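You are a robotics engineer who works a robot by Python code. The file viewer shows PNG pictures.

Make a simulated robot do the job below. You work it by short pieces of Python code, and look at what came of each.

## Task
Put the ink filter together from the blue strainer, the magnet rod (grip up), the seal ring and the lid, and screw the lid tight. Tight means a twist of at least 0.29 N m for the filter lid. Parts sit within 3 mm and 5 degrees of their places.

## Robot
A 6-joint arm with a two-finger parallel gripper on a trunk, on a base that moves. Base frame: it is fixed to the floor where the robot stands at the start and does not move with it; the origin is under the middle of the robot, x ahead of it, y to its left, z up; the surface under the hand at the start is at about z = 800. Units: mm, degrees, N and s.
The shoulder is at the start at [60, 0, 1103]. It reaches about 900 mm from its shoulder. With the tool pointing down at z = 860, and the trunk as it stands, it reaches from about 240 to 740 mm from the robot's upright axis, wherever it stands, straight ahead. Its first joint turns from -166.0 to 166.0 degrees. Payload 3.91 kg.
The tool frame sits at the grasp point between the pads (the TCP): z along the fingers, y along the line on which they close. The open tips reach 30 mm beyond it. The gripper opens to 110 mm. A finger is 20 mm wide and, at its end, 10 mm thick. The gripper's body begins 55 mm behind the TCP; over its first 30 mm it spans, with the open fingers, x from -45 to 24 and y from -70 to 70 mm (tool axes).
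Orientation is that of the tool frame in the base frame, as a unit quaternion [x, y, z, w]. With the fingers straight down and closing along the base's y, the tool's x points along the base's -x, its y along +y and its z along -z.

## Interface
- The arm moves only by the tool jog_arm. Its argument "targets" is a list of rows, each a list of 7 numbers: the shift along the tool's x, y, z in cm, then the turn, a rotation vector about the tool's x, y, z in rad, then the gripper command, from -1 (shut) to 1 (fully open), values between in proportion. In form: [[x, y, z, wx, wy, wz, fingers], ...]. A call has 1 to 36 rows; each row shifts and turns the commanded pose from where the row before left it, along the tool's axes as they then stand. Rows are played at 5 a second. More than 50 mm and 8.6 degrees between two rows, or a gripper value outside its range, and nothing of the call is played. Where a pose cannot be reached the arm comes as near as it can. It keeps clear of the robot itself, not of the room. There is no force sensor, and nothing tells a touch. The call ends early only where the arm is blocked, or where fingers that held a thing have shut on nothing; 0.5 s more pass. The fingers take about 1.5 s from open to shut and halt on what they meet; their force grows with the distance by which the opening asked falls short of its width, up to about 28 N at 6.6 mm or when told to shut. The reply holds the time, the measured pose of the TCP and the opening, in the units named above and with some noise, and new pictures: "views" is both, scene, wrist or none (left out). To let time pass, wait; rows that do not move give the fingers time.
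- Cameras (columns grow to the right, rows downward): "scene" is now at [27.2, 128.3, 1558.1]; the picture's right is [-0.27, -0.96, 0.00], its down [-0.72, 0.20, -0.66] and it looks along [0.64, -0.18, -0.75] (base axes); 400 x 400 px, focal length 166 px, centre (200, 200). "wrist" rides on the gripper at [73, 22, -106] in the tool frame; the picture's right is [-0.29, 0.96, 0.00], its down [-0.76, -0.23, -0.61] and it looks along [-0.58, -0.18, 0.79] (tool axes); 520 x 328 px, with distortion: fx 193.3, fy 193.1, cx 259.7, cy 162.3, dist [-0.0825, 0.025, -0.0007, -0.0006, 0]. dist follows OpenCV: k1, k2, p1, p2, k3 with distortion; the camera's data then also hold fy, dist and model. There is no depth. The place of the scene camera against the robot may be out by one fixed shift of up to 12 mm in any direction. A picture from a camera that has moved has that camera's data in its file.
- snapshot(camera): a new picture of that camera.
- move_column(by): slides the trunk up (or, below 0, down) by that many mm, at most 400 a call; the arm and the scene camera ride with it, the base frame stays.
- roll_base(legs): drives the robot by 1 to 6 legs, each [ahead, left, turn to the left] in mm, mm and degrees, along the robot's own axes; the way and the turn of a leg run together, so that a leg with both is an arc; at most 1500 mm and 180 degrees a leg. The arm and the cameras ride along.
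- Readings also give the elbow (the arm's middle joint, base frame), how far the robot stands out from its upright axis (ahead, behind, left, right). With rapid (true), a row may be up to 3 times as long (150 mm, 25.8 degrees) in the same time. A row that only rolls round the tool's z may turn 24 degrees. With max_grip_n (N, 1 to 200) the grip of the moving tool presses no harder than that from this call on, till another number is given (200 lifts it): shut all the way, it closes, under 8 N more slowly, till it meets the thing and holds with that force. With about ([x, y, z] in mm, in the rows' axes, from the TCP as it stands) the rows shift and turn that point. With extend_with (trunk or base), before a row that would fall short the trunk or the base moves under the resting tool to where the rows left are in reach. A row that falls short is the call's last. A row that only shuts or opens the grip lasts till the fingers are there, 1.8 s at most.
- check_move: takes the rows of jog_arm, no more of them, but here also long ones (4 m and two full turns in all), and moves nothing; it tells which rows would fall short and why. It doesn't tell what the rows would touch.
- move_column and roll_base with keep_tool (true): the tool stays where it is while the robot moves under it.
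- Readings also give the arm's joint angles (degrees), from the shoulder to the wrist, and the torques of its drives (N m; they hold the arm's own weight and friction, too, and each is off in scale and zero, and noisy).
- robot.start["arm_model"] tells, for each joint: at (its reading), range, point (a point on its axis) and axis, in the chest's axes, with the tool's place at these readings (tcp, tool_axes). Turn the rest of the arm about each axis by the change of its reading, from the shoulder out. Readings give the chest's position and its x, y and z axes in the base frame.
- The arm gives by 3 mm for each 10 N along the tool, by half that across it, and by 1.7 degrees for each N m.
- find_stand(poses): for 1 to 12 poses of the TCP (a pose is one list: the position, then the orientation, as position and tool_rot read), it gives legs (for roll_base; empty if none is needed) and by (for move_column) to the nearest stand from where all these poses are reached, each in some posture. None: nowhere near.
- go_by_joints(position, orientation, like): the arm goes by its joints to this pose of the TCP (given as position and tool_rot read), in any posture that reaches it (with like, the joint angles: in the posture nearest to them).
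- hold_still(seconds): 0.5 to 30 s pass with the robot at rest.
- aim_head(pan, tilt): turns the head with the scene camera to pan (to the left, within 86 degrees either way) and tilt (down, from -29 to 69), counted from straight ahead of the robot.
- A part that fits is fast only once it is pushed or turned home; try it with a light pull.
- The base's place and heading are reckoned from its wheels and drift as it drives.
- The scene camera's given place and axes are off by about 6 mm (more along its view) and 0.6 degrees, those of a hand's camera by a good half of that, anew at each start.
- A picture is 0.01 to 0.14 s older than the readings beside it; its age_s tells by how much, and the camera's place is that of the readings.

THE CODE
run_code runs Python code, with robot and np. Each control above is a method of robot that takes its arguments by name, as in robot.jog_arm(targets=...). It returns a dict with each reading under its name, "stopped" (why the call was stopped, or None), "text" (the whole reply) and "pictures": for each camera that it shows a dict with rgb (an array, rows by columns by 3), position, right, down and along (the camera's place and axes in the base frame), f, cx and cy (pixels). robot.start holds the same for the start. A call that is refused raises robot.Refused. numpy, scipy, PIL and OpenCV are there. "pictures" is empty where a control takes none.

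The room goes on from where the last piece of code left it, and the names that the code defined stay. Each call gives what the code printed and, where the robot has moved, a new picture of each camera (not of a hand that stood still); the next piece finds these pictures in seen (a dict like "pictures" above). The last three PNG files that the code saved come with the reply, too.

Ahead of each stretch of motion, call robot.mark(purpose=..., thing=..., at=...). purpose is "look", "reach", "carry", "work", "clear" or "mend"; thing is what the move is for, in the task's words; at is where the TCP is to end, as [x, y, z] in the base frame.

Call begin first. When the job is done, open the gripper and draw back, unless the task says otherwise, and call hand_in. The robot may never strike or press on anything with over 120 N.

Request:
begin()

```text
The code runs in /workdir/runs/start0.
time_s: 0.0
position: [353.6, -282.4, 1159.4]
tool_rot: [0.001, 1.0, 0.0, -0.001]
grip_width: 109.9
joint angles: [44.0, 17.8, 0.0, 83.3, 0.0, 79.0, -44.0]
joint torques: [-0.85, -10.97, 0.8, -7.01, 0.18, -0.06, 0.0]
elbow: [121.0, -58.3, 1458.2]
trunk travel left (down, up): [-543.0, 47.0]
robot x, y, heading: [2.6, 4.3, -0.0]
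stands out: [408.0, 296.0, 296.0, 352.0]
chest position: [0.1, 0.6, 1102.3]
chest axes: [[1.0, 0.0, -0.0003], [0.0, 1.0, 0.0001], [0.0003, -0.0001, 1.0]]
head pan, tilt: [-15.7, 48.6]
at 0 s; pictures: scene, wrist
```

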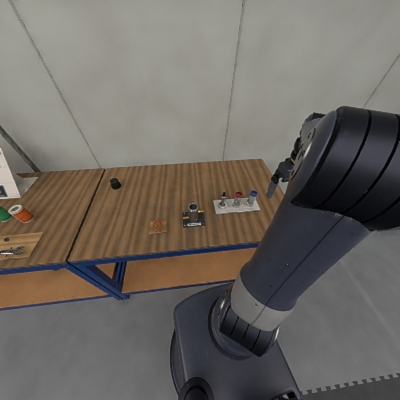

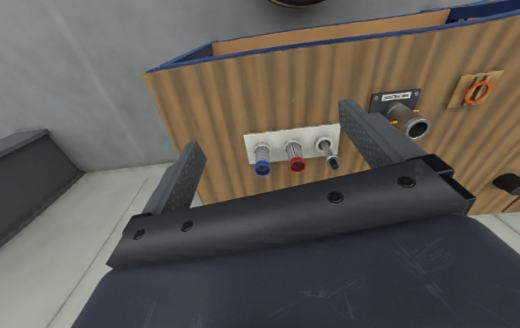

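```python
from PIL import Image
import cv2
s=robot.start
print({k:v for k,v in s.items() if k not in('pictures',)})
for k,p in s['pictures'].items():
    print(k,{a:b for a,b in p.items() if a!='rgb'})
def crop(p,box,sc,name):
    im=Image.fromarray(p['rgb']).crop(box); im=im.resize((im.width*sc,im.height*sc),Image.BICUBIC); im.save(name)
crop(s['pictures']['scene'],(95,160,275,250),6,'a.png')
crop(s['pictures']['wrist'],(230,60,520,210),4,'b.png')
```

```text
{'stopped': None, 'text': 'time_s: 0.0\nposition: [353.6, -282.4, 1159.4]\ntool_rot: [0.001, 1.0, 0.0, -0.001]\ngrip_width: 109.9\njoint angles: [44.0, 17.8, 0.0, 83.3, 0.0, 79.0, -44.0]\njoint torques: [-0.85, -10.97, 0.8, -7.01, 0.18, -0.06, 0.0]\nelbow: [121.0, -58.3, 1458.2]\ntrunk travel left (down, up): [-543.0, 47.0]\nrobot x, y, heading: [2.6, 4.3, -0.0]\nstands out: [408.0, 296.0, 296.0, 352.0]\nchest position: [0.1, 0.6, 1102.3]\nchest axes: [[1.0, 0.0, -0.0003], [0.0, 1.0, 0.0001], [0.0003, -0.0001, 1.0]]\nhead pan, tilt: [-15.7, 48.6]', 'time_s': 0.0, 'position': [353.6, -282.4, 1159.4], 'tool_rot': [0.001, 1.0, 0.0, -0.001], 'grip_width': 109.9, 'joint angles': [44.0, 17.8, 0.0, 83.3, 0.0, 79.0, -44.0], 'joint torques': [-0.85, -10.97, 0.8, -7.01, 0.18, -0.06, 0.0], 'elbow': [121.0, -58.3, 1458.2], 'trunk travel left (down, up)': [-543.0, 47.0], 'robot x, y, heading': [2.6, 4.3, -0.0], 'stands out': [408.0, 296.0, 296.0, 352.0], 'chest position': [0.1, 0.6, 1102.3], 'chest axes': [[1.0, 0.0, -0.0003], [0.0, 1.0, 0.0001], [0.0003, -0.0001, 1.0]], 'head pan, tilt': [-15.7, 48.6], 'arm_model': {'at': [43.95, 17.76, 0.0, 83.25, 0.0, 78.99, -43.96], 'range': [[-164.0, 164.0], [-84.0, 118.0], [0.0, 0.0], [2.0, 152.0], [-164.0, 164.0], [-115.0, 115.0], [-172.0, 172.0]], 'point': [[59.7, 0.1, -165.5], [59.7,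 0.1, 0.2], [83.6, -23.0, 104.2], [118.9, -57.1, 356.0], [190.8, -126.4, 306.0], [352.3, -282.0, 262.5], [352.3, -282.0, 192.5]], 'axis': [[0.0003, -0.0001, -1.0], [0.6941, 0.7199, 0.0001], [0.0, 0.0, 0.0], [0.6941, 0.7199, 0.0001], [0.7067, -0.6813, -0.1907], [0.6941, 0.7199, 0.0001], [0.0003, -0.0002, -1.0]], 'slides': [False, False, False, False, False, False, False], 'tcp': [352.3, -282.1, 57.5], 'tool_axes': [[-1.0, -0.0001, -0.0003], [-0.0001, 1.0, -0.0002], [0.0003, -0.0002, -1.0]]}}
scene {'position': array([  27.2,  128.3, 1558.1]), 'right': array([-0.27  , -0.9629,  0.    ]), 'down': array([-0.7222,  0.2025, -0.6614]), 'along': array([ 0.6368, -0.1786, -0.75  ]), 'f': 166.2, 'cx': 200.0, 'cy': 200.0, 'age_s': 0.077}
wrist {'position': array([ 281. , -260.9, 1265.5]), 'right': array([2.897e-01, 9.571e-01, 6.000e-04]), 'down': array([ 0.7592, -0.2302,  0.6088]), 'along': array([ 0.5828, -0.1759, -0.7933]), 'f': 193.3, 'cx': 259.7, 'cy': 162.3, 'fy': 193.1, 'dist': array([-0.0825,  0.025 , -0.0007, -0.0006,  0.    ]), 'model': 'radial', 'age_s': 0.096}
at 0 s; pictures: a.png, b.png
```

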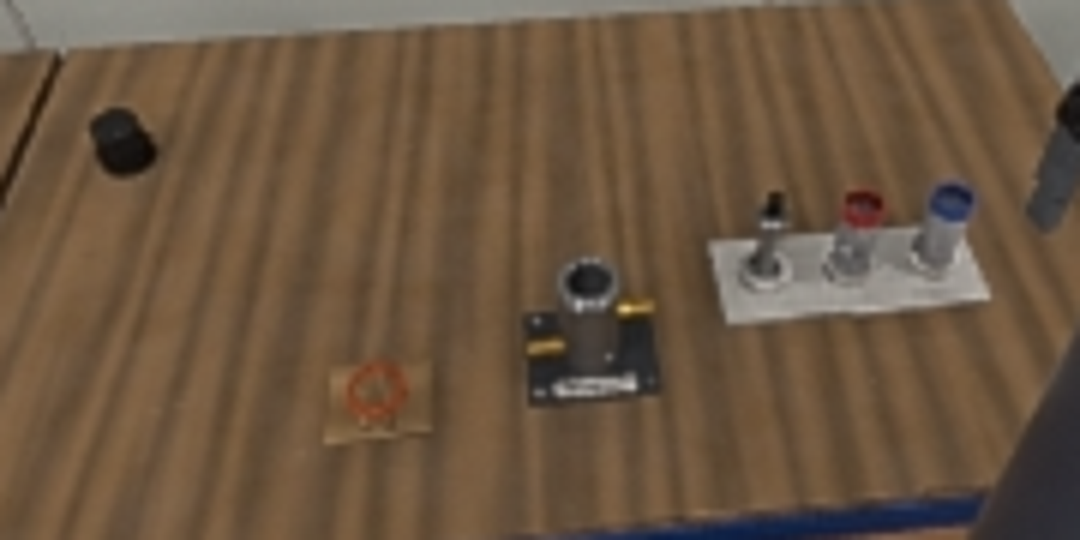

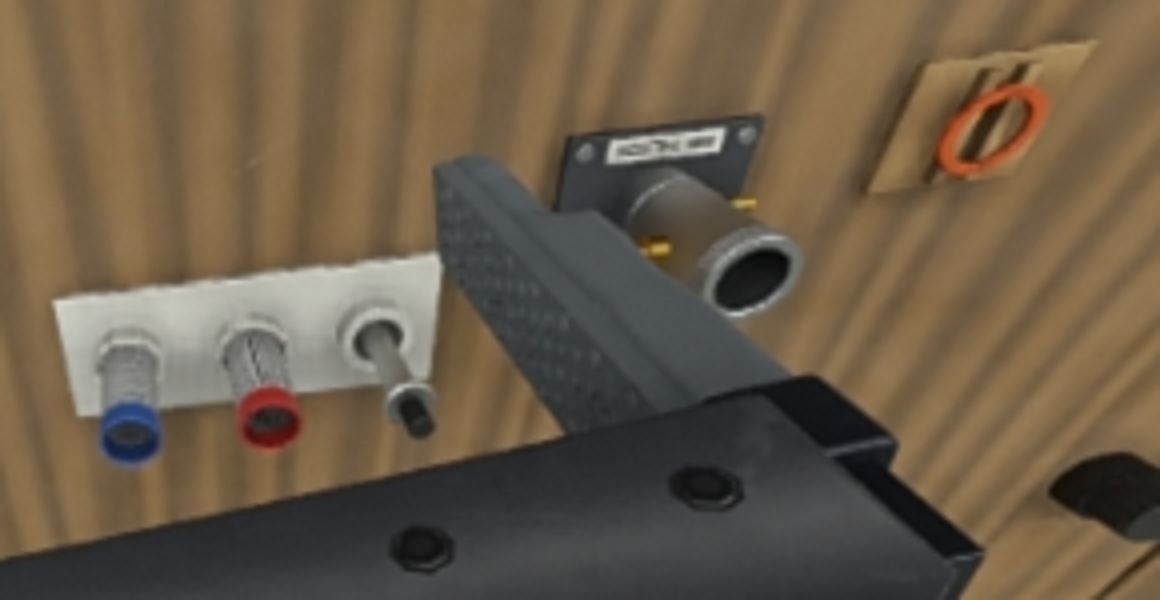

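```python
from scipy.spatial.transform import Rotation as Rot
np.set_printoptions(precision=2,suppress=True)
def ray(p,u,v):
    if 'dist' in p:
        K=np.array([[p['f'],0,p['cx']],[0,p['fy'],p['cy']],[0,0,1]])
        x,y=cv2.undistortPointsIter(np.array([[[u,v]]],float),K,np.array(p['dist'],float),None,None,(3,100,1e-9))[0,0]
    else: x=(u-p['cx'])/p['f']; y=(v-p['cy'])/p['f']
    d=x*np.array(p['right'])+y*np.array(p['down'])+np.array(p['along'])
    return np.array(p['position'],float),d/np.linalg.norm(d)
def proj(p,P):
    P=np.atleast_2d(P)-p['position']
    x=P@p['right']/(P@p['along']); y=P@p['down']/(P@p['along'])
    if 'dist' in p:
        k1,k2,p1,p2,k3=p['dist']; r2=x*x+y*y; f=1+k1*r2+k2*r2*r2+k3*r2**3
        x,y=x*f+2*p1*x*y+p2*(r2+2*x*x), y*f+p1*(r2+2*y*y)+2*p2*x*y
    return np.stack([p['cx']+p['f']*x,p['cy']+p.get('fy',p['f'])*y],1)
def atz(p,u,v,z):
    o,d=ray(p,u,v); return o+d*(z-o[2])/d[2]
def tri(obs):
    A=np.zeros((3,3));b=np.zeros(3);rs=[ray(*o) for o in obs]
    for o,d in rs:
        M=np.eye(3)-np.outer(d,d);A+=M;b+=M@o
    P=np.linalg.solve(A,b)
    return P,[round(float(np.linalg.norm(np.cross(P-o,d))),1) for o,d in rs]
def avg(cam,n=8):
    ps=[robot.snapshot(camera=cam)['pictures'][cam] for i in range(n)]
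    p=dict(ps[0]); p['rgb']=np.mean([q['rgb'].astype(float) for q in ps],0).round().astype(np.uint8)
    for k in('position','right','down','along'): p[k]=np.mean([q[k] for q in ps],0)
    return p
S0=avg('scene');W0=avg('wrist')
print({a:b for a,b in W0.items() if a!='rgb'})
def sa(x,y): return (S0,95+x/6-.5,160+y/6-.5)
def wb(x,y): return (W0,230+x/4-.5,60+y/4-.5)
for n,a,b in [('blue',(953,198),(130,436)),('red',(864,205),(270,420)),('rod',(775,198),(420,425)),('hous',(588,279),(753,278)),('ring',(377,390),(993,129)),('tray c1',(729,323),(441,254)),('tray c2',(990,298),(54,301)),('plate',(530,407),(765,115)),('plate2',(662,394),(568,137)),('card',(325,444),(1097,41)),('card2',(432,431),(922,63))]:
    print(n,*tri([sa(*a),wb(*b)]))
print(atz(*sa(127,155),800),atz(*wb(1090,485),800))
crop(S0,(95,160,275,250),6,'a.png')
crop(W0,(230,60,520,210),4,'b.png')
crop(S0,(0,120,400,320),3,'c.png')
```

```text
{'position': array([ 281. , -260.9, 1265.5]), 'right': array([0.29, 0.96, 0.  ]), 'down': array([ 0.76, -0.23,  0.61]), 'along': array([ 0.58, -0.18, -0.79]), 'f': 193.3, 'cx': 259.7, 'cy': 162.3, 'fy': 193.1, 'dist': array([-0.08,  0.03, -0.  , -0.  ,  0.  ]), 'model': 'radial', 'age_s': 0.096}
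blue [ 589.78 -348.73  868.51] [3.6, 3.6]
red [ 596.97 -257.59  876.86] [3.2, 3.2]
rod [ 608.9  -170.01  899.35] [3.4, 3.4]
hous [561.5   19.04 897.62] [2.1, 2.1]
ring [561.84 215.94 806.62] [2.4, 2.4]
tray c1 [ 564.14 -117.7   784.02] [3.3, 3.3]
tray c2 [ 536.33 -390.64  761.09] [1.9, 1.9]
plate [520.82  87.57 788.09] [3.5, 3.5]
plate2 [505.3  -32.24 781.28] [2.9, 2.9]
card [529.7  267.51 791.17] [3.0, 3.0]
card2 [515.36 175.55 790.71] [1.0, 1.0]
[945.22 448.5  800.  ] [952.7  434.94 800.  ]
at 0 s; pictures: a.png, b.png, c.png
```

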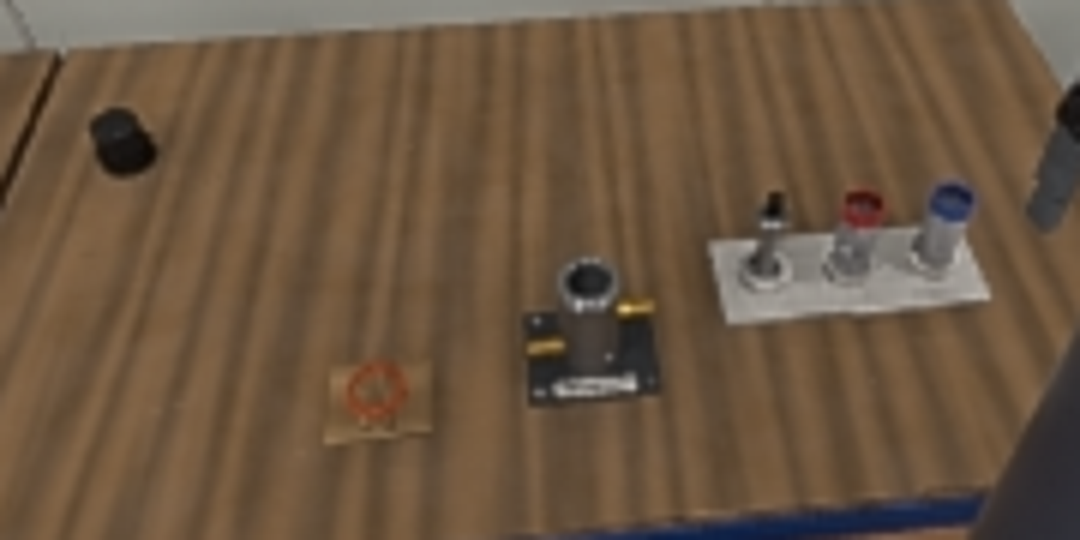

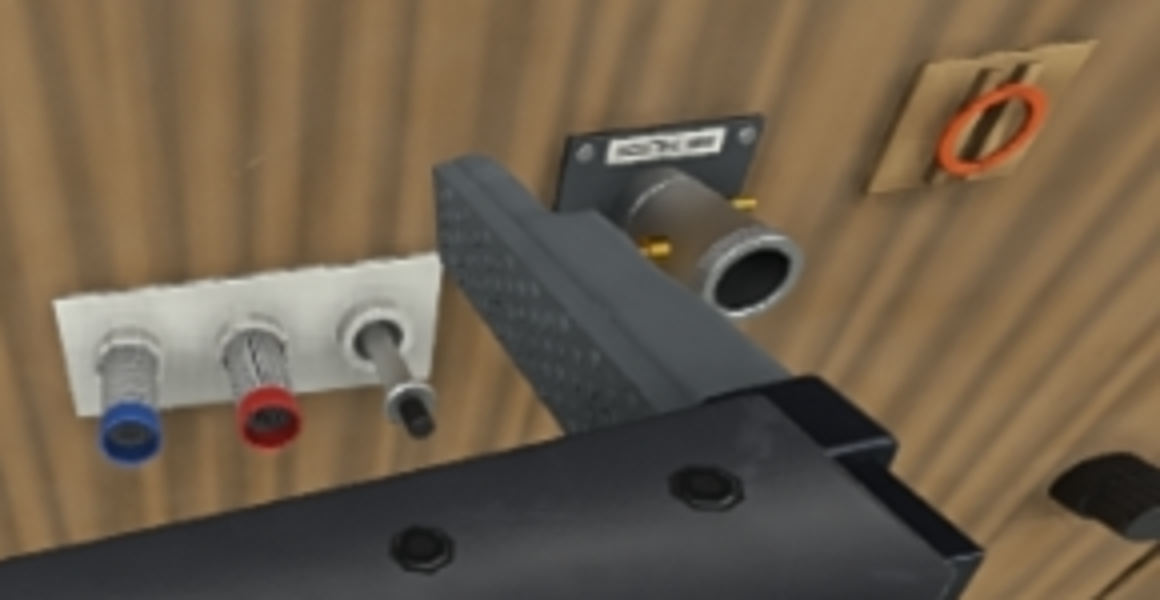

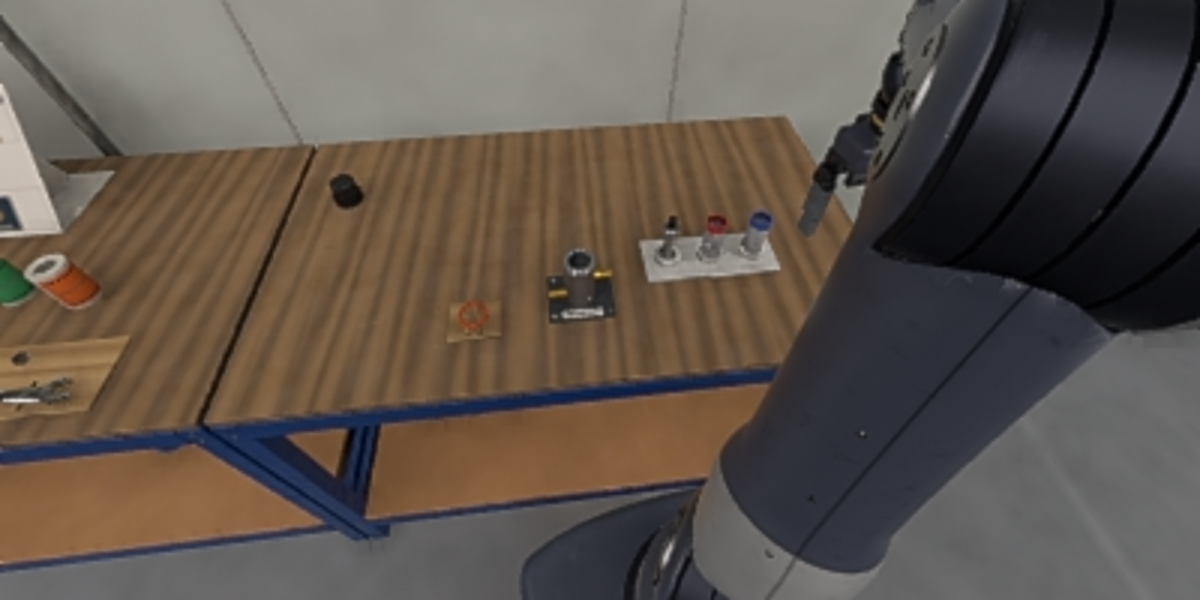

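```python
def sc(x,y): return (S0,x/3-.5,120+y/3-.5)
for q in [(205,424),(500,392),(775,364),(318,147),(785,117),(0,445)]:
    print(q,atz(*sc(*q),795))
for q in [(146,73),(300,47),(480,20)]:
    print(q,atz(W0,*q,795))
a=robot.snapshot(camera='wrist');b=robot.snapshot(camera='wrist')
print(a['text']);print(np.abs(a['pictures']['wrist']['rgb'].astype(int)-b['pictures']['wrist']['rgb']).mean())
print(robot.find_stand(poses=[[950,442,850,0,1,0,0]]))
print(robot.find_stand(poses=[[590,-345,900,0,1,0,0],[590,-345,1050,0,1,0,0],[560,20,1050,0,1,0,0],[560,215,830,0,1,0,0]]))
crop(S0,(100,168,132,200),24,'a.png')
crop(W0,(480,160,520,200),20,'b.png')
```

```text
(205, 424) [478.84 636.92 795.  ]
(500, 392) [407.91 191.41 795.  ]
(775, 364) [ 332.78 -259.66  795.  ]
(318, 147) [1159.92  532.08  795.  ]
(785, 117) [ 963.73 -633.09  795.  ]
(0, 445) [526.8  925.61 795.  ]
(146, 73) [ 298.48 -542.76  795.  ]
(300, 47) [ 352.75 -191.73  795.  ]
(480, 20) [406.74 172.61 795.  ]
taken
5.916117495309568
{'stopped': None, 'text': 'legs: None\nby: None', 'legs': None, 'by': None, 'pictures': {}}
{'stopped': None, 'text': 'legs: [[0.0, -150.0, 0.0]]\nby: 0.0', 'legs': [[0.0, -150.0, 0.0]], 'by': 0.0, 'pictures': {}}
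at 0 s; pictures: scene, wrist, a.png, b.png
```

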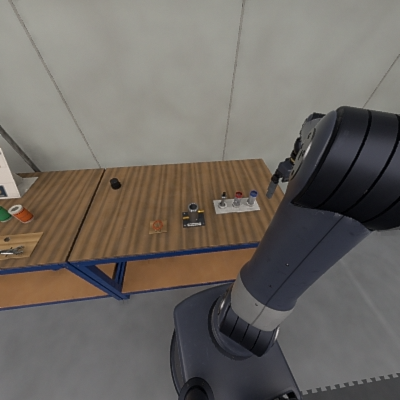

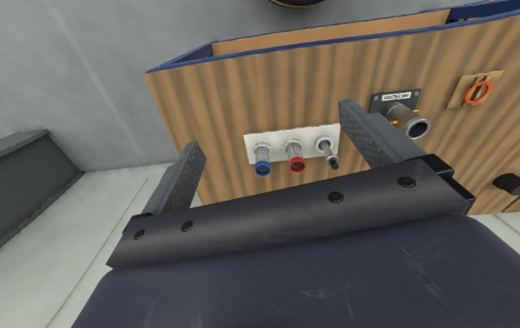

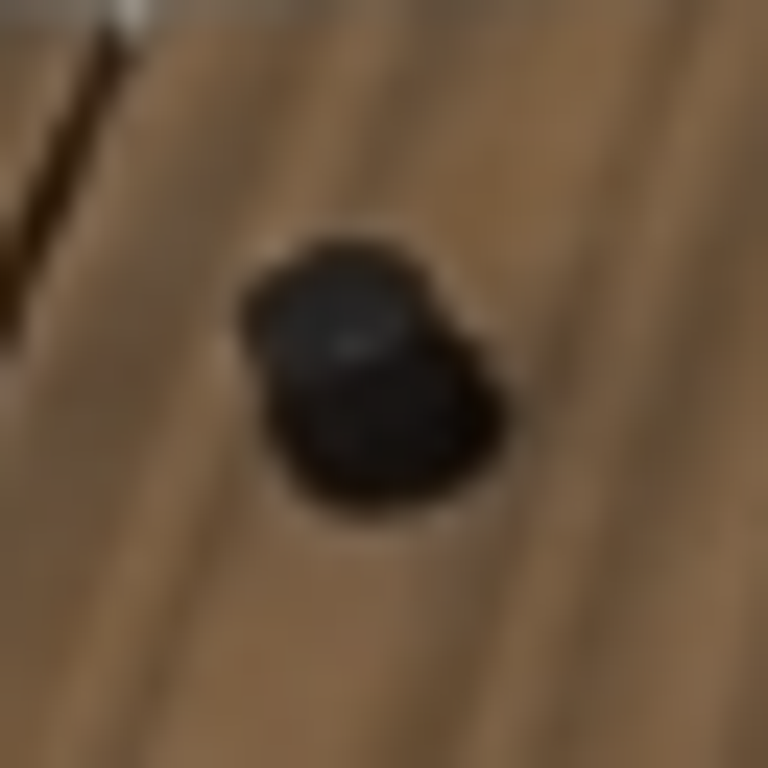

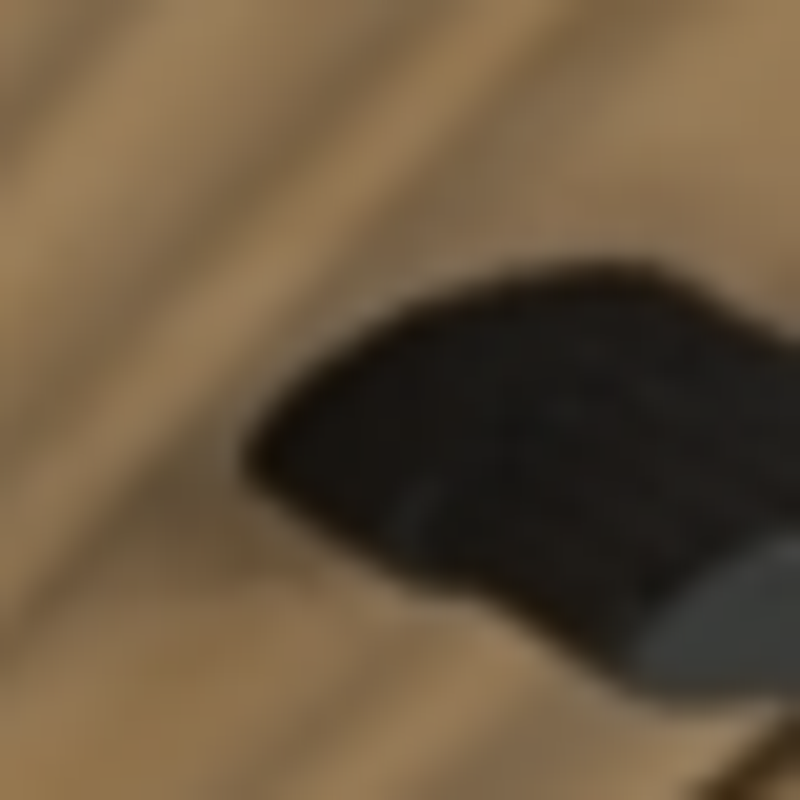

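```python
from scipy.spatial.transform import Slerp
from scipy.interpolate import PchipInterpolator
RD=Rot.from_quat([0,1,0,0])
def down(yaw=0): return Rot.from_euler('z',yaw,degrees=True)*RD
class St: pass
st=St(); st.p=np.array(s['position'],float); st.R=Rot.from_quat(s['tool_rot']); st.g=1.0; st.last=s
LOG=[]
def gw(w): return float(np.clip(w/55-1,-1,1))
def rows_from(poses):
    rows=[];p,R=st.p,st.R
    for q,Q,g in poses:
        rows.append([*(R.inv().apply(q-p)/10),*(R.inv()*Q).as_rotvec(),g]);p,R=q,Q
    return [[float(x) for x in r] for r in rows]
def path(wps,step=40,ang=7,ease=True):
    # wps: (pos,R or None,g or None); flowing path through them
    P=[st.p];Rs=[st.R];G=[st.g]
    for w in wps:
        P.append(np.array(w[0],float));Rs.append(w[1] if len(w)>1 and w[1] is not None else Rs[-1]);G.append(w[2] if len(w)>2 and w[2] is not None else G[-1])
    t=[0]
    for i in range(1,len(P)):
        t.append(t[-1]+max(np.linalg.norm(P[i]-P[i-1])/step,np.degrees((Rs[i-1].inv()*Rs[i]).magnitude())/ang,1e-2))
    f=PchipInterpolator(t,np.array(P));sl=Slerp(t,Rot.concatenate(Rs))
    n=int(np.ceil(t[-1]))+(1 if ease and t[-1]>1 else 0)
    v=np.ones(n)
    if ease and n>2: v[0]=v[-1]=.5
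    ts=np.clip(np.cumsum(v)/v.sum()*t[-1],0,t[-1])
    return [(f(x),sl(x),float(np.interp(x,t,G))) for x in ts]
def play(poses,views='none',quiet=False,**kw):
    rows=rows_from(poses)
    assert len(rows)<=36,len(rows)
    r=robot.jog_arm(targets=rows,views=views,**kw)
    st.p,st.R,st.g=np.array(poses[-1][0],float),poses[-1][1],poses[-1][2];st.last=r
    e=np.array(r['position'])-st.p; er=np.degrees((Rot.from_quat(r['tool_rot'])*st.R.inv()).as_rotvec())
    LOG.append((st.p.copy(),st.R,r))
    if not quiet or r['stopped']: print('t',r['time_s'],'pos',r['position'],'err',e,'rot err',er,'w',r['grip_width'],'stop',r['stopped'],'\n  q',r['joint angles'],'tq',r['joint torques'])
    if r['stopped']: print(r['text'])
    return r
def go(wps,step=40,ang=7,**kw): return play(path(wps,step,ang),**kw)
def chk(wps):
    ps=[];R=st.R
    for w in wps:
        R=w[1] if len(w)>1 and w[1] is not None else R
        ps.append((np.array(w[0],float),R,st.g))
    print(robot.check_move(targets=rows_from(ps))['text'])
V={}
def shot(name,n=6):
    p=avg('wrist',n);p['tcp']=np.array(st.last['position'],float);p['R']=Rot.from_quat(st.last['tool_rot']);p['cmd']=(st.p.copy(),st.R);V[name]=p;return p
W0['tcp']=st.p.copy();W0['R']=st.R;W0['cmd']=(st.p.copy(),st.R);V['w0']=W0
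chk([((570,-335,1000),down()),((592,-348,885),),((592,-348,1040),),((560,20,1040),),((560,20,910),),((610,-170,900),),((610,-170,1060),),((560,215,830),)])
```

```text
every row is in reach
at 0 s; pictures: scene, wrist
```

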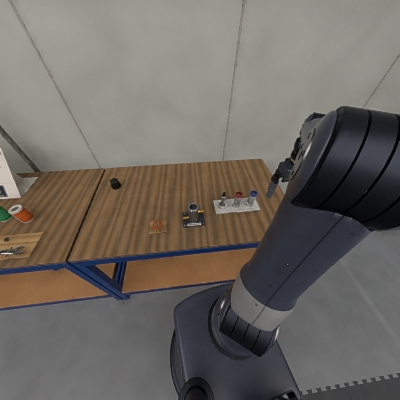

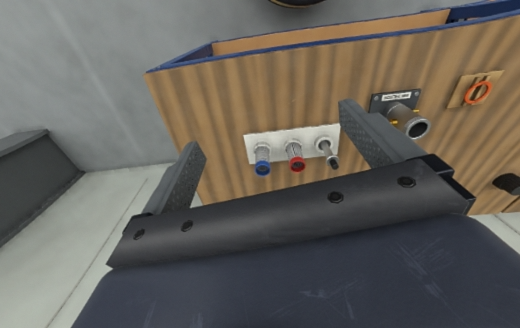

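```python
robot.mark(purpose='reach',thing='blue strainer',at=[590,-345,895])
r=go([((545,-335,1010),down(),gw(76))])
p=shot('w1')
crop(p,(130,60,460,230),4,'a.png')
```

```text
t 3.0 pos [545.3, -334.7, 1012.9] err [0.3 0.3 2.9] rot err [ 0.11  0.11 -0.11] w 74.9 stop None 
  q [34.6, 53.7, 0.0, 52.9, 0.1, 73.4, -34.7] tq [-0.59, -20.26, 0.63, -6.99, 0.27, 0.1, -0.07]
at 3 s; pictures: scene, wrist, a.png
```

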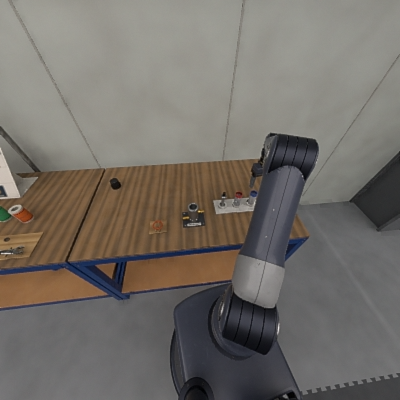

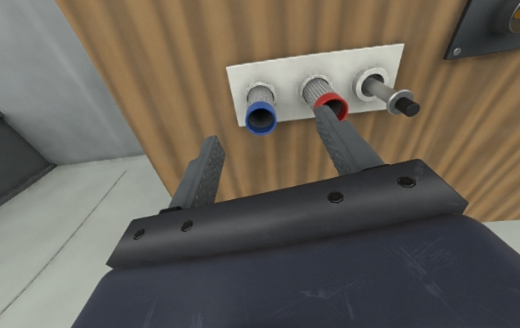

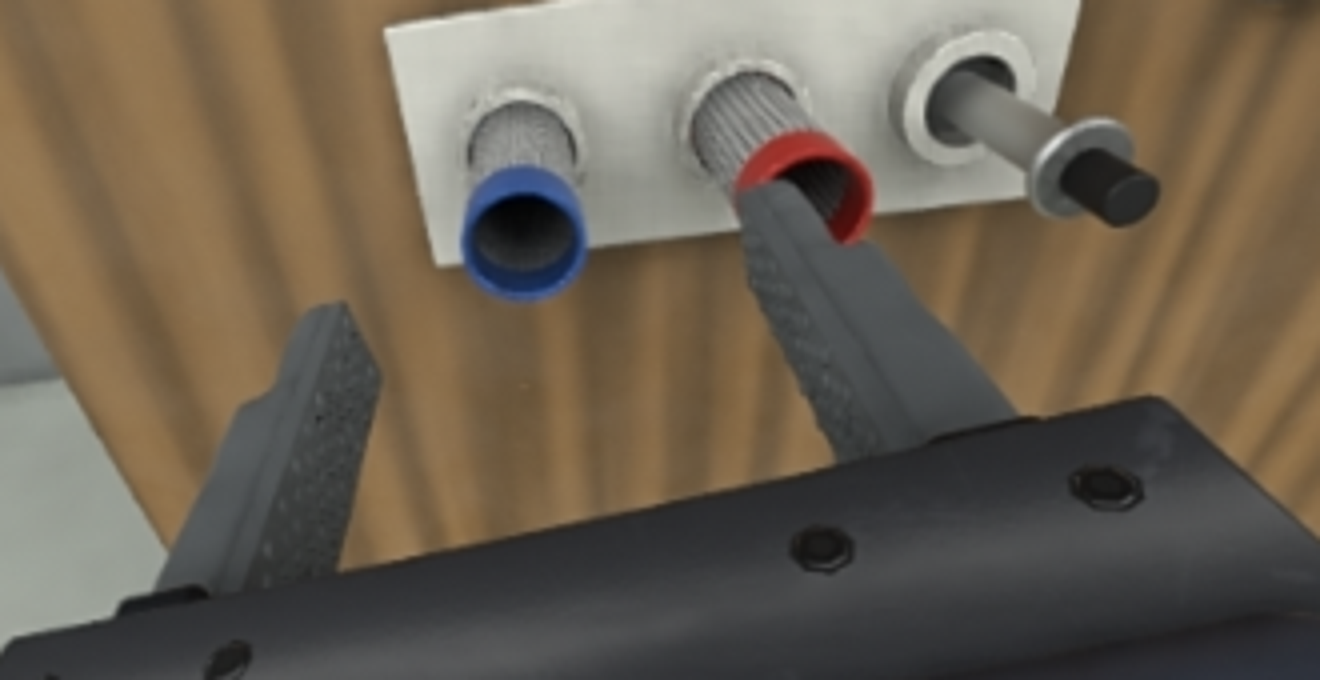

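```python
W1=V['w1']
def camR(p): return np.stack([p['right'],p['down'],p['along']],1)
for p in (W0,W1): print(p['position'],p['R'].inv().apply(p['position']-p['tcp']),(p['R'].inv().as_matrix()@camR(p)).round(4).tolist())
def w1(x,y): return (W1,130+x/4-.5,60+y/4-.5)
for n,a,b in [('c2',(385,29),(54,301)),('c3',(437,267),(78,417)),('blue',(524,247),(130,436)),('rodtop',(1131,200),(420,425)),('sock',(969,98),(374,338))]:
    print(n,*tri([w1(*a),wb(*b)]))
print(tri([(W1,404.5,43),wb(441,254)]))
def ov(p,box,sc,name,curves=(),pts=(),gain=1,gamma=1):
    im=p['rgb']
    if gain!=1 or gamma!=1: im=(np.clip((im/255.*gain),0,1)**gamma*255).astype(np.uint8)
    im=Image.fromarray(im).crop(box); im=np.array(im.resize((im.width*sc,im.height*sc),Image.BICUBIC))
    cols=[(0,255,0),(255,255,0),(255,0,255),(0,255,255),(255,128,0),(255,0,0)]
    for i,c in enumerate(curves):
        uv=(proj(p,c)+.5-np.array(box[:2]))*sc-.5
        for u in uv: cv2.circle(im,(int(round(u[0]*16)),int(round(u[1]*16))),18,cols[i%6],-1,cv2.LINE_AA,4)
    for q in pts:
        u=(np.array(q)+.5-np.array(box[:2]))*sc-.5
        cv2.circle(im,(int(round(u[0]*16)),int(round(u[1]*16))),24,(255,0,0),-1,cv2.LINE_AA,4)
    Image.fromarray(im).save(name)
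def circ(c,r,n=48,R=None):
    a=np.linspace(0,2*np.pi,n,endpoint=False);d=np.stack([r*np.cos(a),r*np.sin(a),0*a],1)
    if R is not None: d=R.apply(d)
    return np.array(c)+d
def seg(a,b,n=12): return np.linspace(a,b,n)
CAMT=W0['R'].inv().apply(W0['position']-W0['tcp']); CAMR=W0['R'].inv()*Rot.from_matrix(camR(W0))
def toolcam(p):
    q=dict(p);M=CAMR.as_matrix();q['position']=CAMT;q['right'],q['down'],q['along']=M[:,0],M[:,1],M[:,2];return q
def fingers(w):
    c=[]
    for sgn in(1,-1):
        y=sgn*w/2
        c.append(np.vstack([seg((10,y,-20),(10,y,30)),seg((-10,y,-20),(-10,y,30)),seg((10,y,30),(-10,y,30)),seg((10,y,30),(10,y+sgn*10,30),5)]))
    return c
ov(toolcam(W1),(160,90,400,220),5,'a.png',fingers(74.9))
ov(toolcam(W0),(130,90,440,220),4,'b.png',fingers(109.9))
ov(W1,(235,70,290,140),14,'c.png')
```

```text
[ 281.  -260.9 1265.5] [  72.85   21.35 -105.95] [[-0.2878, -0.7584, -0.5847], [0.9577, -0.2287, -0.1747], [-0.0012, -0.6103, 0.7921]]
[ 473.8 -313.2 1117.6] [  71.75   21.57 -104.51] [[-0.2895, -0.7588, -0.5835], [0.9572, -0.2309, -0.1746], [-0.0023, -0.609, 0.7932]]
c2 [ 514.77 -377.84  807.4 ] [0.6, 0.6]
c3 [ 612.04 -393.49  809.36] [0.8, 0.8]
blue [ 576.86 -343.44  890.85] [0.7, 0.7]
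rodtop [ 595.93 -174.1   920.55] [1.3, 1.3]
sock [ 593.24 -176.47  828.78] [1.4, 1.4]
(array([ 554.02, -123.23,  810.15]), [1.8, 1.8])
at 3 s; pictures: a.png, b.png, c.png
```

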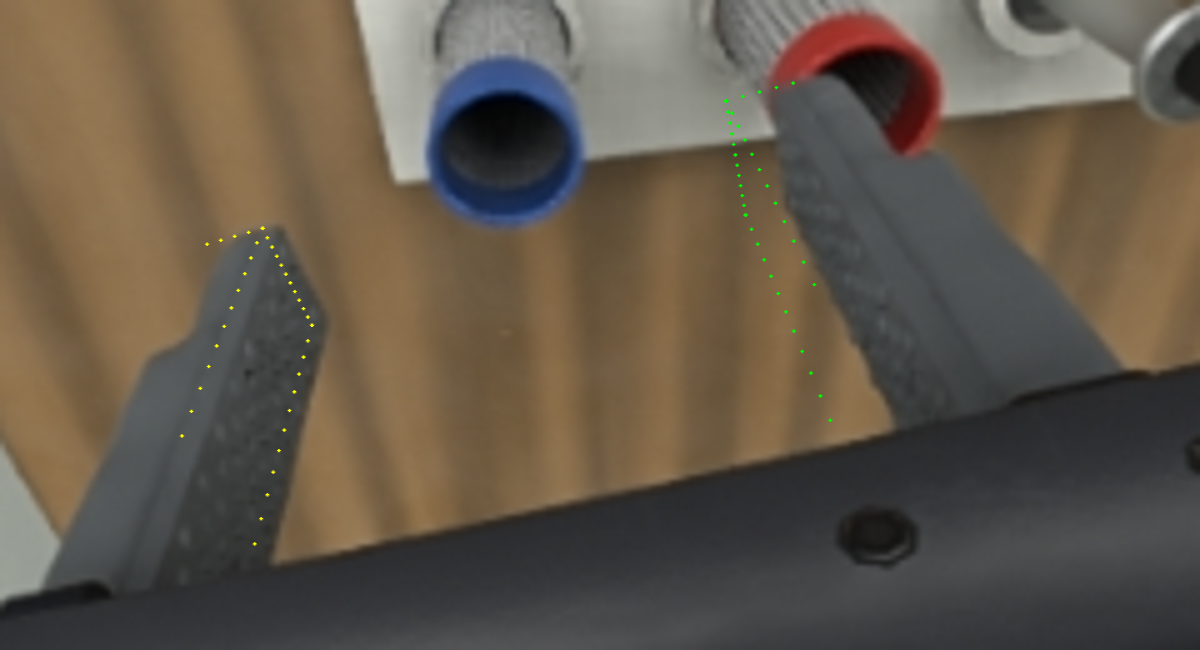

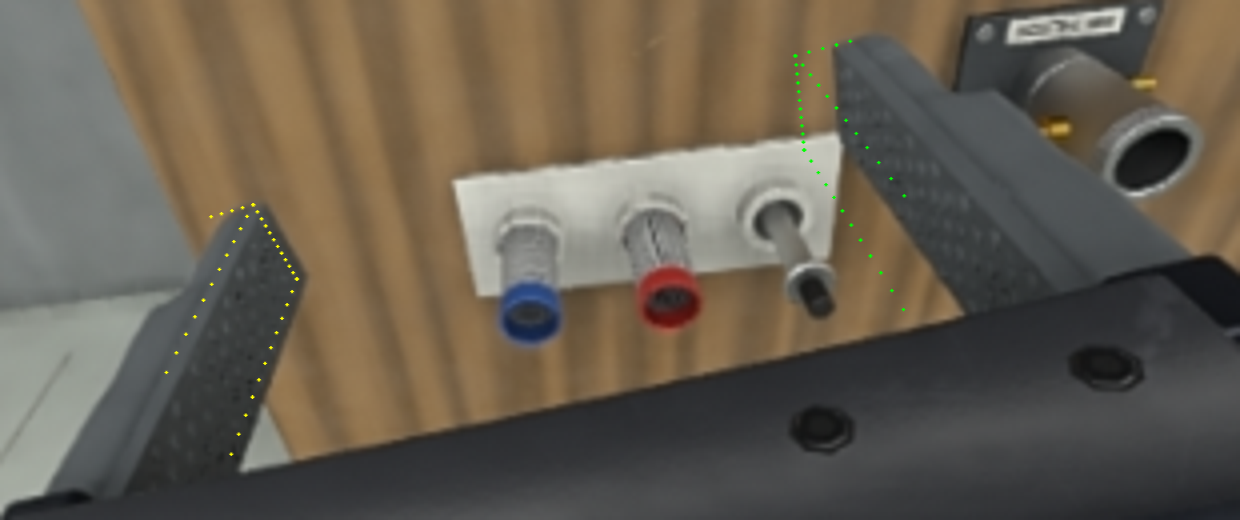

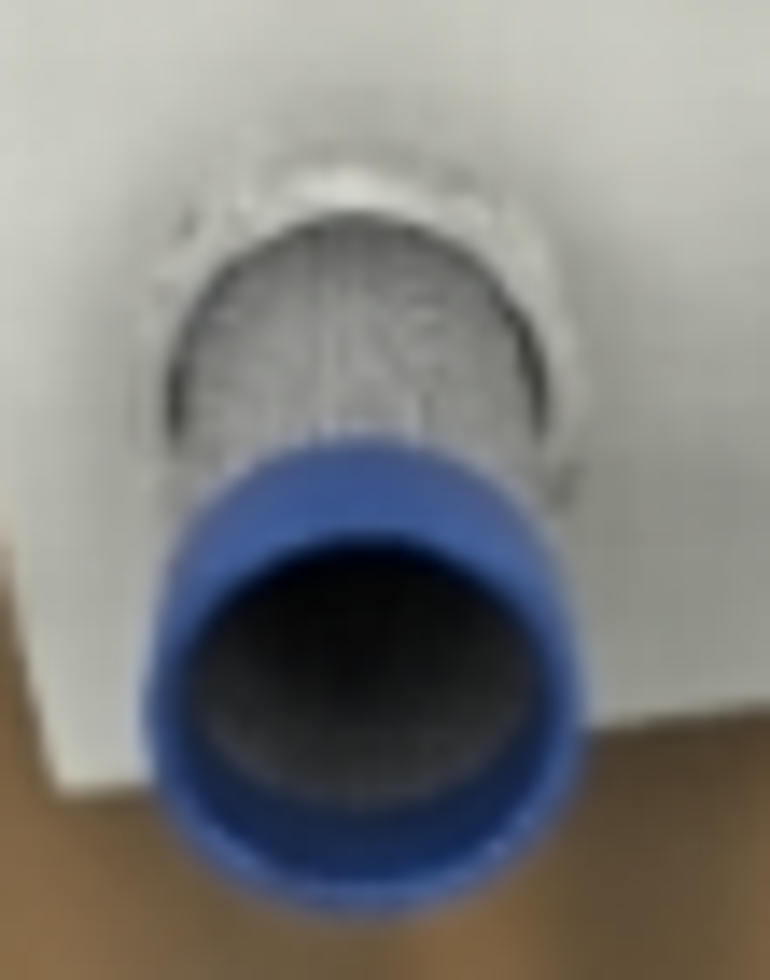

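```python
print(seen['wrist']['position'],robot.snapshot(camera='wrist')['pictures']['wrist']['position'])
def grid(p,box,sc,gain=1,gamma=1,step=5):
    im=p['rgb']
    im=(np.clip((im/255.*gain),0,1)**gamma*255).astype(np.uint8)
    im=Image.fromarray(im).crop(box); im=np.array(im.resize((im.width*sc,im.height*sc),Image.BICUBIC))
    for u in range(-(-box[0]//step)*step,box[2],step):
        x=int((u+.5-box[0])*sc); cv2.putText(im,str(u),(x-12,10),0,.35,(255,255,0),1)
        for v in range(-(-box[1]//step)*step,box[3],step):
            y=int((v+.5-box[1])*sc); cv2.circle(im,(x,y),1,(255,255,0),-1); cv2.putText(im,str(v),(0,y+4),0,.35,(255,255,0),1)
    return im
def save(name,*ims):
    h=max(i.shape[0] for i in ims)
    Image.fromarray(np.hstack([np.pad(i,((0,h-i.shape[0]),(0,4),(0,0))) for i in ims])).save(name)
save('a.png',grid(W0,(168,132,218,192),12,1.6),grid(W1,(184,126,234,186),12,1.6))
save('b.png',grid(W0,(328,90,378,150),12,1.6),grid(W1,(304,96,354,156),12,1.6))
```

```text
[ 473.8 -313.2 1117.6] [ 473.8 -313.2 1117.6]
at 3 s; pictures: a.png, b.png
```

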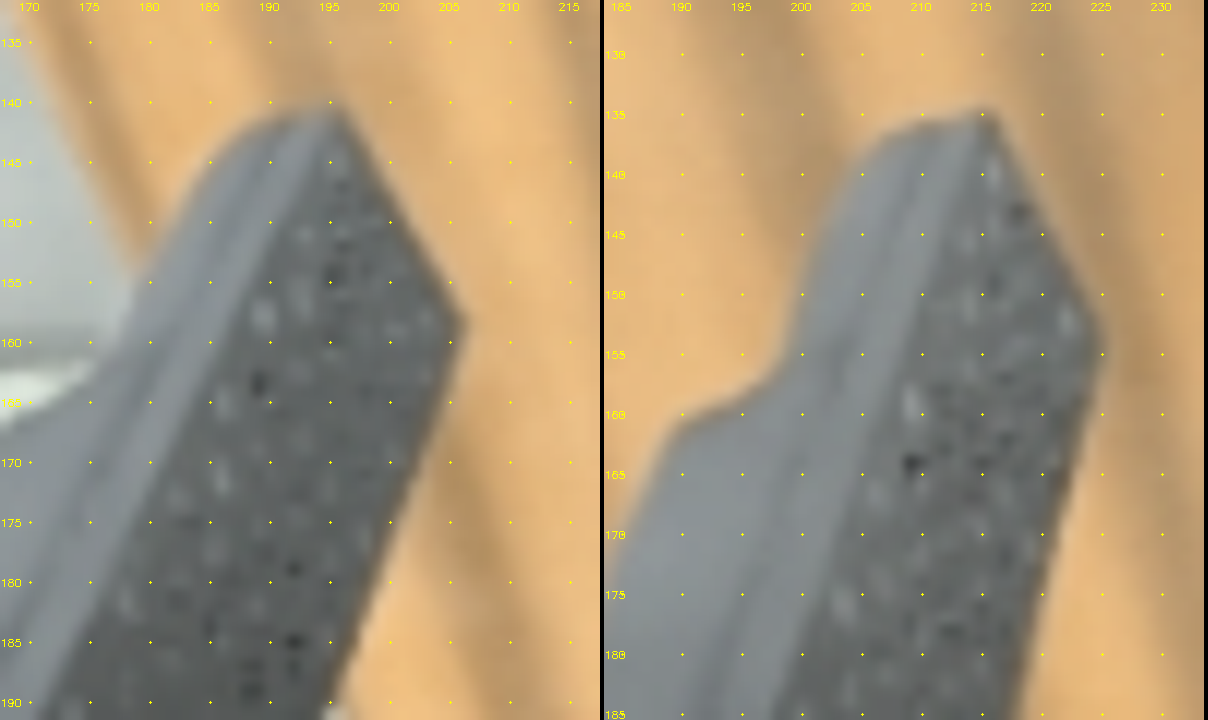

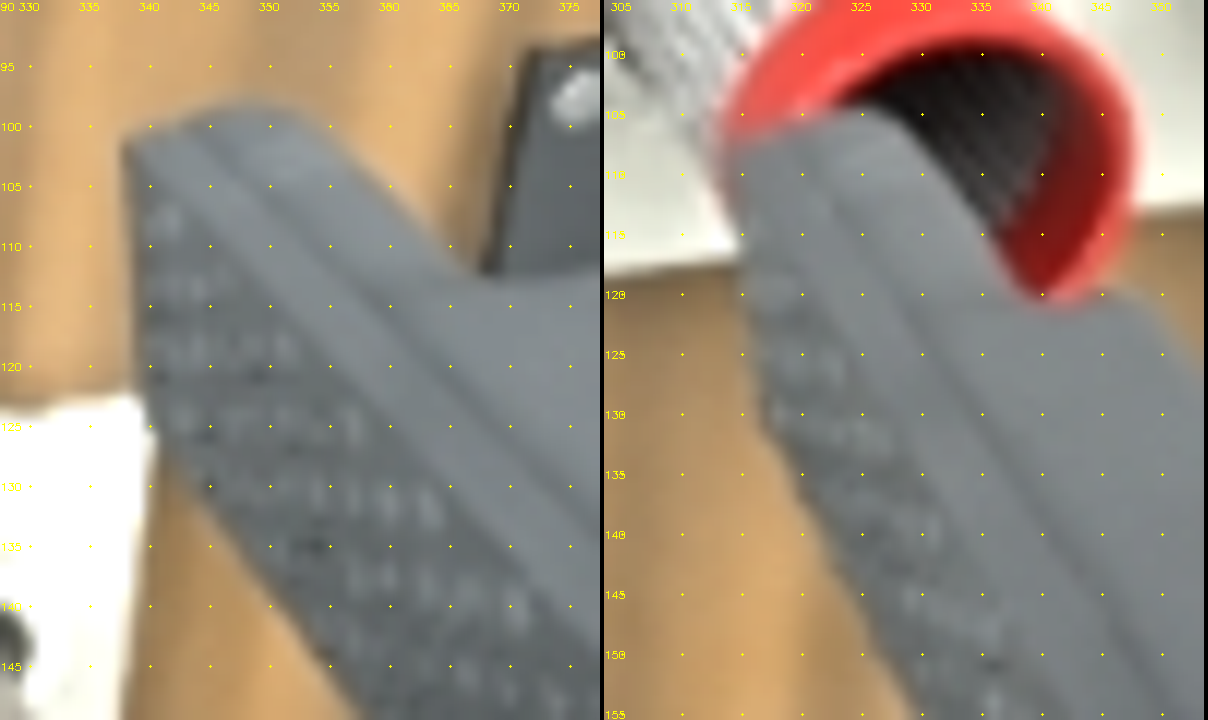

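```python
from scipy.optimize import least_squares
FO=[(109.9,-1,10,195.9,139.9),(109.9,-1,-10,206.8,158.5),(74.9,-1,10,215.9,134.2),(74.9,-1,-10,225.8,154.0),
(109.9,1,10,337.7,101.3),(109.9,1,-10,339.0,124.5),(74.9,1,10,313.5,107.7),(74.9,1,-10,316.3,130.5)]
def mkcam(p,t,R):
    q=dict(p);M=R.as_matrix();q['position']=np.array(t);q['right'],q['down'],q['along']=M[:,0],M[:,1],M[:,2];return q
def res(x,sw):
    c=mkcam(W0,CAMT+x[:3],Rot.from_rotvec(np.radians(x[3:6]))*CAMR)
    r=[(proj(c,[xx*(1+x[7]),sg*(w+x[6])/2,30])[0]-(u,v))/.3 for w,sg,xx,u,v in FO]
    return np.r_[np.ravel(r),x[:3]/4,x[3:6]/.4,x[6]/sw,x[7]/.1]
for sw in(.01,5):
    o=least_squares(res,np.zeros(8),args=(sw,));print(o.x,o.fun[:16]*.3,np.sqrt(np.diag(np.linalg.inv(o.jac.T@o.jac))))
```

```text
[-2.2  -5.79  4.8  -0.13 -0.1  -0.01  0.   -0.04] [ 0.1   0.11 -0.12  0.07  0.21  0.08 -0.1  -0.35  0.03 -0.18  0.22  0.3
 -0.4  -0.06  0.06  0.04] [0.88 0.94 0.54 0.3  0.37 0.17 0.01 0.01]
[-1.33 -5.49  3.17 -0.1  -0.1   0.01  1.2  -0.03] [ 0.2   0.09 -0.02  0.04  0.05  0.13 -0.25 -0.32 -0.09 -0.15  0.11  0.32
 -0.23 -0.11  0.23 -0.01] [1.08 0.97 1.26 0.3  0.37 0.17 0.84 0.01]
at 3 s; pictures: none, as the robot has not moved
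```

```python
CX=np.array([-1.9,-5.7,4.3,-.12,-.1,0])
def fix(p,cx=None):
    cx=CX if cx is None else cx
    Rt=Rot.from_matrix(camR(p))*CAMR.inv()
    return mkcam(p,p['position']+Rt.apply(cx[:3]),Rt*Rot.from_rotvec(np.radians(cx[3:6]))*CAMR)
def tcam(p): return mkcam(p,CAMT+CX[:3],Rot.from_rotvec(np.radians(CX[3:6]))*CAMR)
def camtcp(p):
    Rt=Rot.from_matrix(camR(p))*CAMR.inv(); return p['position']-Rt.apply(CAMT),Rt
r=go([((578,-348,942),)],step=30,views='wrist')
W2=shot('w2');print(r['pictures']['wrist']['position'],W2['position'],camtcp(W2)[0],camtcp(W1)[0])
ov(fix(W2),(200,40,480,190),4,'a.png',[circ((578.9,-349.1,886.5),20)])
save('b.png',grid(W2,(225,55,300,155),10))
```

```text
t 4.3 pos [578.5, -345.7, 943.1] err [0.5 2.3 1.1] rot err [ 0.11  0.11 -0.11] w 74.9 stop None 
  q [33.8, 64.4, 0.0, 44.8, 0.1, 70.9, -33.8] tq [-0.54, -22.5, 0.58, -7.18, 0.24, -0.11, -0.01]
[ 505.5 -324.4 1048.3] [ 505.5 -324.4 1048.3] [ 577.8  -345.91  942.  ] [ 546.23 -334.46 1011.33]
at 4 s; pictures: scene, wrist, a.png, b.png
```

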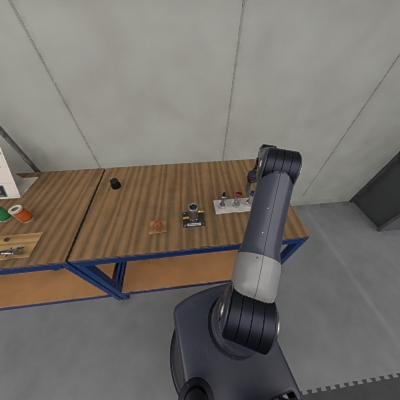

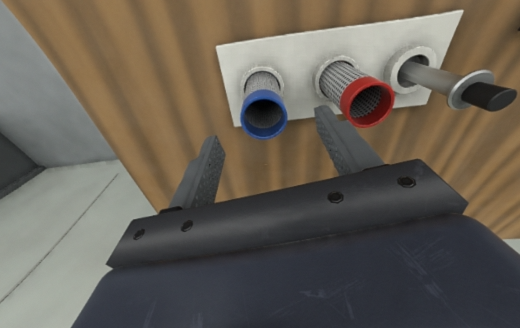

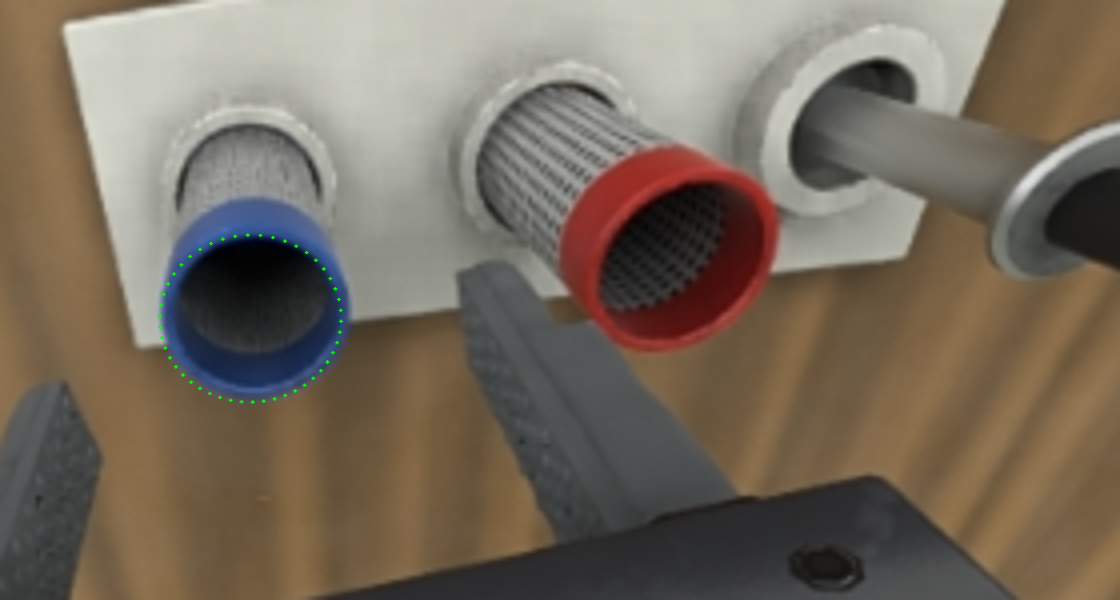

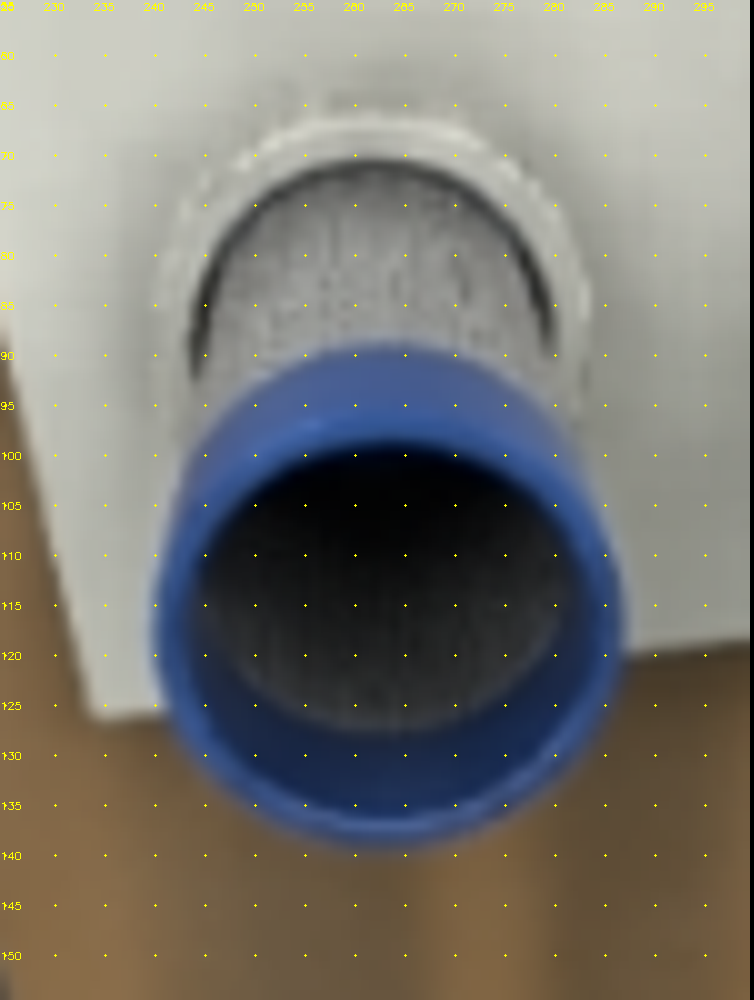

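```python
from scipy.ndimage import map_coordinates, gaussian_filter1d
from scipy.spatial import ConvexHull
def samp(p,uv):
    im=p['rgb'].astype(float)
    return np.stack([map_coordinates(im[...,k],[uv[...,1],uv[...,0]],order=3,mode='nearest') for k in range(3)],-1)
def edges(p,uv,nrm,rng=2.5,thr=6):
    t=np.arange(-rng-.5,rng+.51,.1)
    c=samp(p,uv[:,None,:]+t[None,:,None]*nrm[:,None,:])
    g=np.linalg.norm(gaussian_filter1d(c,4,axis=1,order=1),axis=2)*10
    g=g[:,5:-5];t=t[5:-5]
    k=g.argmax(1);ok=(g.max(1)>thr)&(k>0)&(k<len(t)-1)&(uv[:,0]>2)&(uv[:,0]<p['rgb'].shape[1]-3)&(uv[:,1]>2)&(uv[:,1]<p['rgb'].shape[0]-3)
    return (uv+t[k][:,None]*nrm)[ok]
def hull(uv): return uv[ConvexHull(uv).vertices]
def resample(poly,ds=1.5):
    q=np.vstack([poly,poly[:1]]);L=np.r_[0,np.cumsum(np.linalg.norm(np.diff(q,axis=0),axis=1))]
    t=np.arange(0,L[-1],ds);f=lambda t:np.stack([np.interp(t%L[-1],L,q[:,0]),np.interp(t%L[-1],L,q[:,1])],1)
    d=f(t+.3)-f(t-.3);d/=np.linalg.norm(d,axis=1)[:,None]
    return f(t),np.stack([d[:,1],-d[:,0]],1)
def sdist(poly,pts):
    a=poly;d=np.roll(poly,-1,0)-a;n=np.stack([d[:,1],-d[:,0]],1);n/=np.linalg.norm(n,axis=1)[:,None]+1e-12
    return ((pts[:,None,:]-a[None])*n[None]).sum(2).max(1) if len(pts) else np.zeros(0)
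def fit(items,x0,prior=None,rngs=(3,2,1.5),verbose=True):
    # items: (cam or cam(x), fn(x)->3D pts whose hull is the outline, keep(uv)->mask or None)
    x=np.array(x0,float)
    C=lambda c,x:c(x) if callable(c) else c
    for rg in rngs:
        E=[]
        for c,fn,keep in items:
            uv,n=resample(hull(proj(C(c,x),fn(x))))
            if keep is not None: m=keep(uv,n);uv,n=uv[m],n[m]
            E.append(edges(C(c,x),uv,n,rg))
        def rs(x): return [sdist(hull(proj(C(c,x),fn(x))),e) for (c,fn,k),e in zip(items,E)]
        def f(x): return np.r_[np.concatenate(rs(x)),prior(x) if prior else []]
        o=least_squares(f,x,loss='soft_l1',f_scale=.4,diff_step=None,x_scale=1.0);x=o.x
    if verbose: print('x',x,'\nsd',np.sqrt(np.diag(np.linalg.pinv(o.jac.T@o.jac)))*.5,'\nrms',[(len(r),round(float(np.sqrt(np.mean(r**2))),2)) for r in rs(x)])
    return x,E
def cyl(x,y,z0,z1,r,r1=None): return np.vstack([circ((x,y,z0),r,64),circ((x,y,z1),r if r1 is None else r1,64)])
F0,F1,F2=fix(W0),fix(W1),fix(W2)
fb=lambda x:cyl(x[0],x[1],x[2],x[2]-x[4],x[3])
xb,E=fit([(F,fb,None) for F in(F0,F1,F2)],[578,-348.5,887,20.5,14])
ov(F2,(225,55,300,155),8,'a.png',[fb(xb)],E[2])
def w2(x,y): return (F2,200+x/4-.5,40+y/4-.5)
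def w1(x,y): return (F1,130+x/4-.5,60+y/4-.5)
def wb(x,y): return (F0,230+x/4-.5,60+y/4-.5)
print(tri([w1(385,29),wb(54,301),w2(64,26)]),tri([w1(437,267),wb(78,417),w2(136,348)]))
fr=lambda x:cyl(x[5],x[6],x[2],x[2]-x[4],x[3])
xb2,E=fit([(F,fb,None) for F in(F0,F1,F2)]+[(F0,fr,None),(F2,fr,None),(F1,fr,lambda uv,n:(uv[:,1]<104)|(uv[:,0]>343))],[*xb,590,-264])
ov(F2,(300,55,420,155),8,'b.png',[fr(xb2)],E[4])
```

```text
x [ 568.38 -345.33  902.51   17.94   10.53] 
sd [0.51 0.15 1.21 0.17 0.65] 
rms [(32, 0.4), (66, 0.48), (99, 0.53)]
(array([ 516.29, -382.04,  805.77]), [0.6, 0.5, 0.4]) (array([ 611.47, -397.21,  809.94]), [1.0, 0.5, 0.7])
x [ 568.96 -345.49  897.2    18.81    0.73  588.78 -260.96] 
sd [0.36 0.13 0.81 0.13 0.54 0.44 0.35] 
rms [(30, 0.95), (65, 0.83), (96, 0.96), (29, 0.88), (89, 0.75), (33, 0.81)]
at 4 s; pictures: a.png, b.png
```

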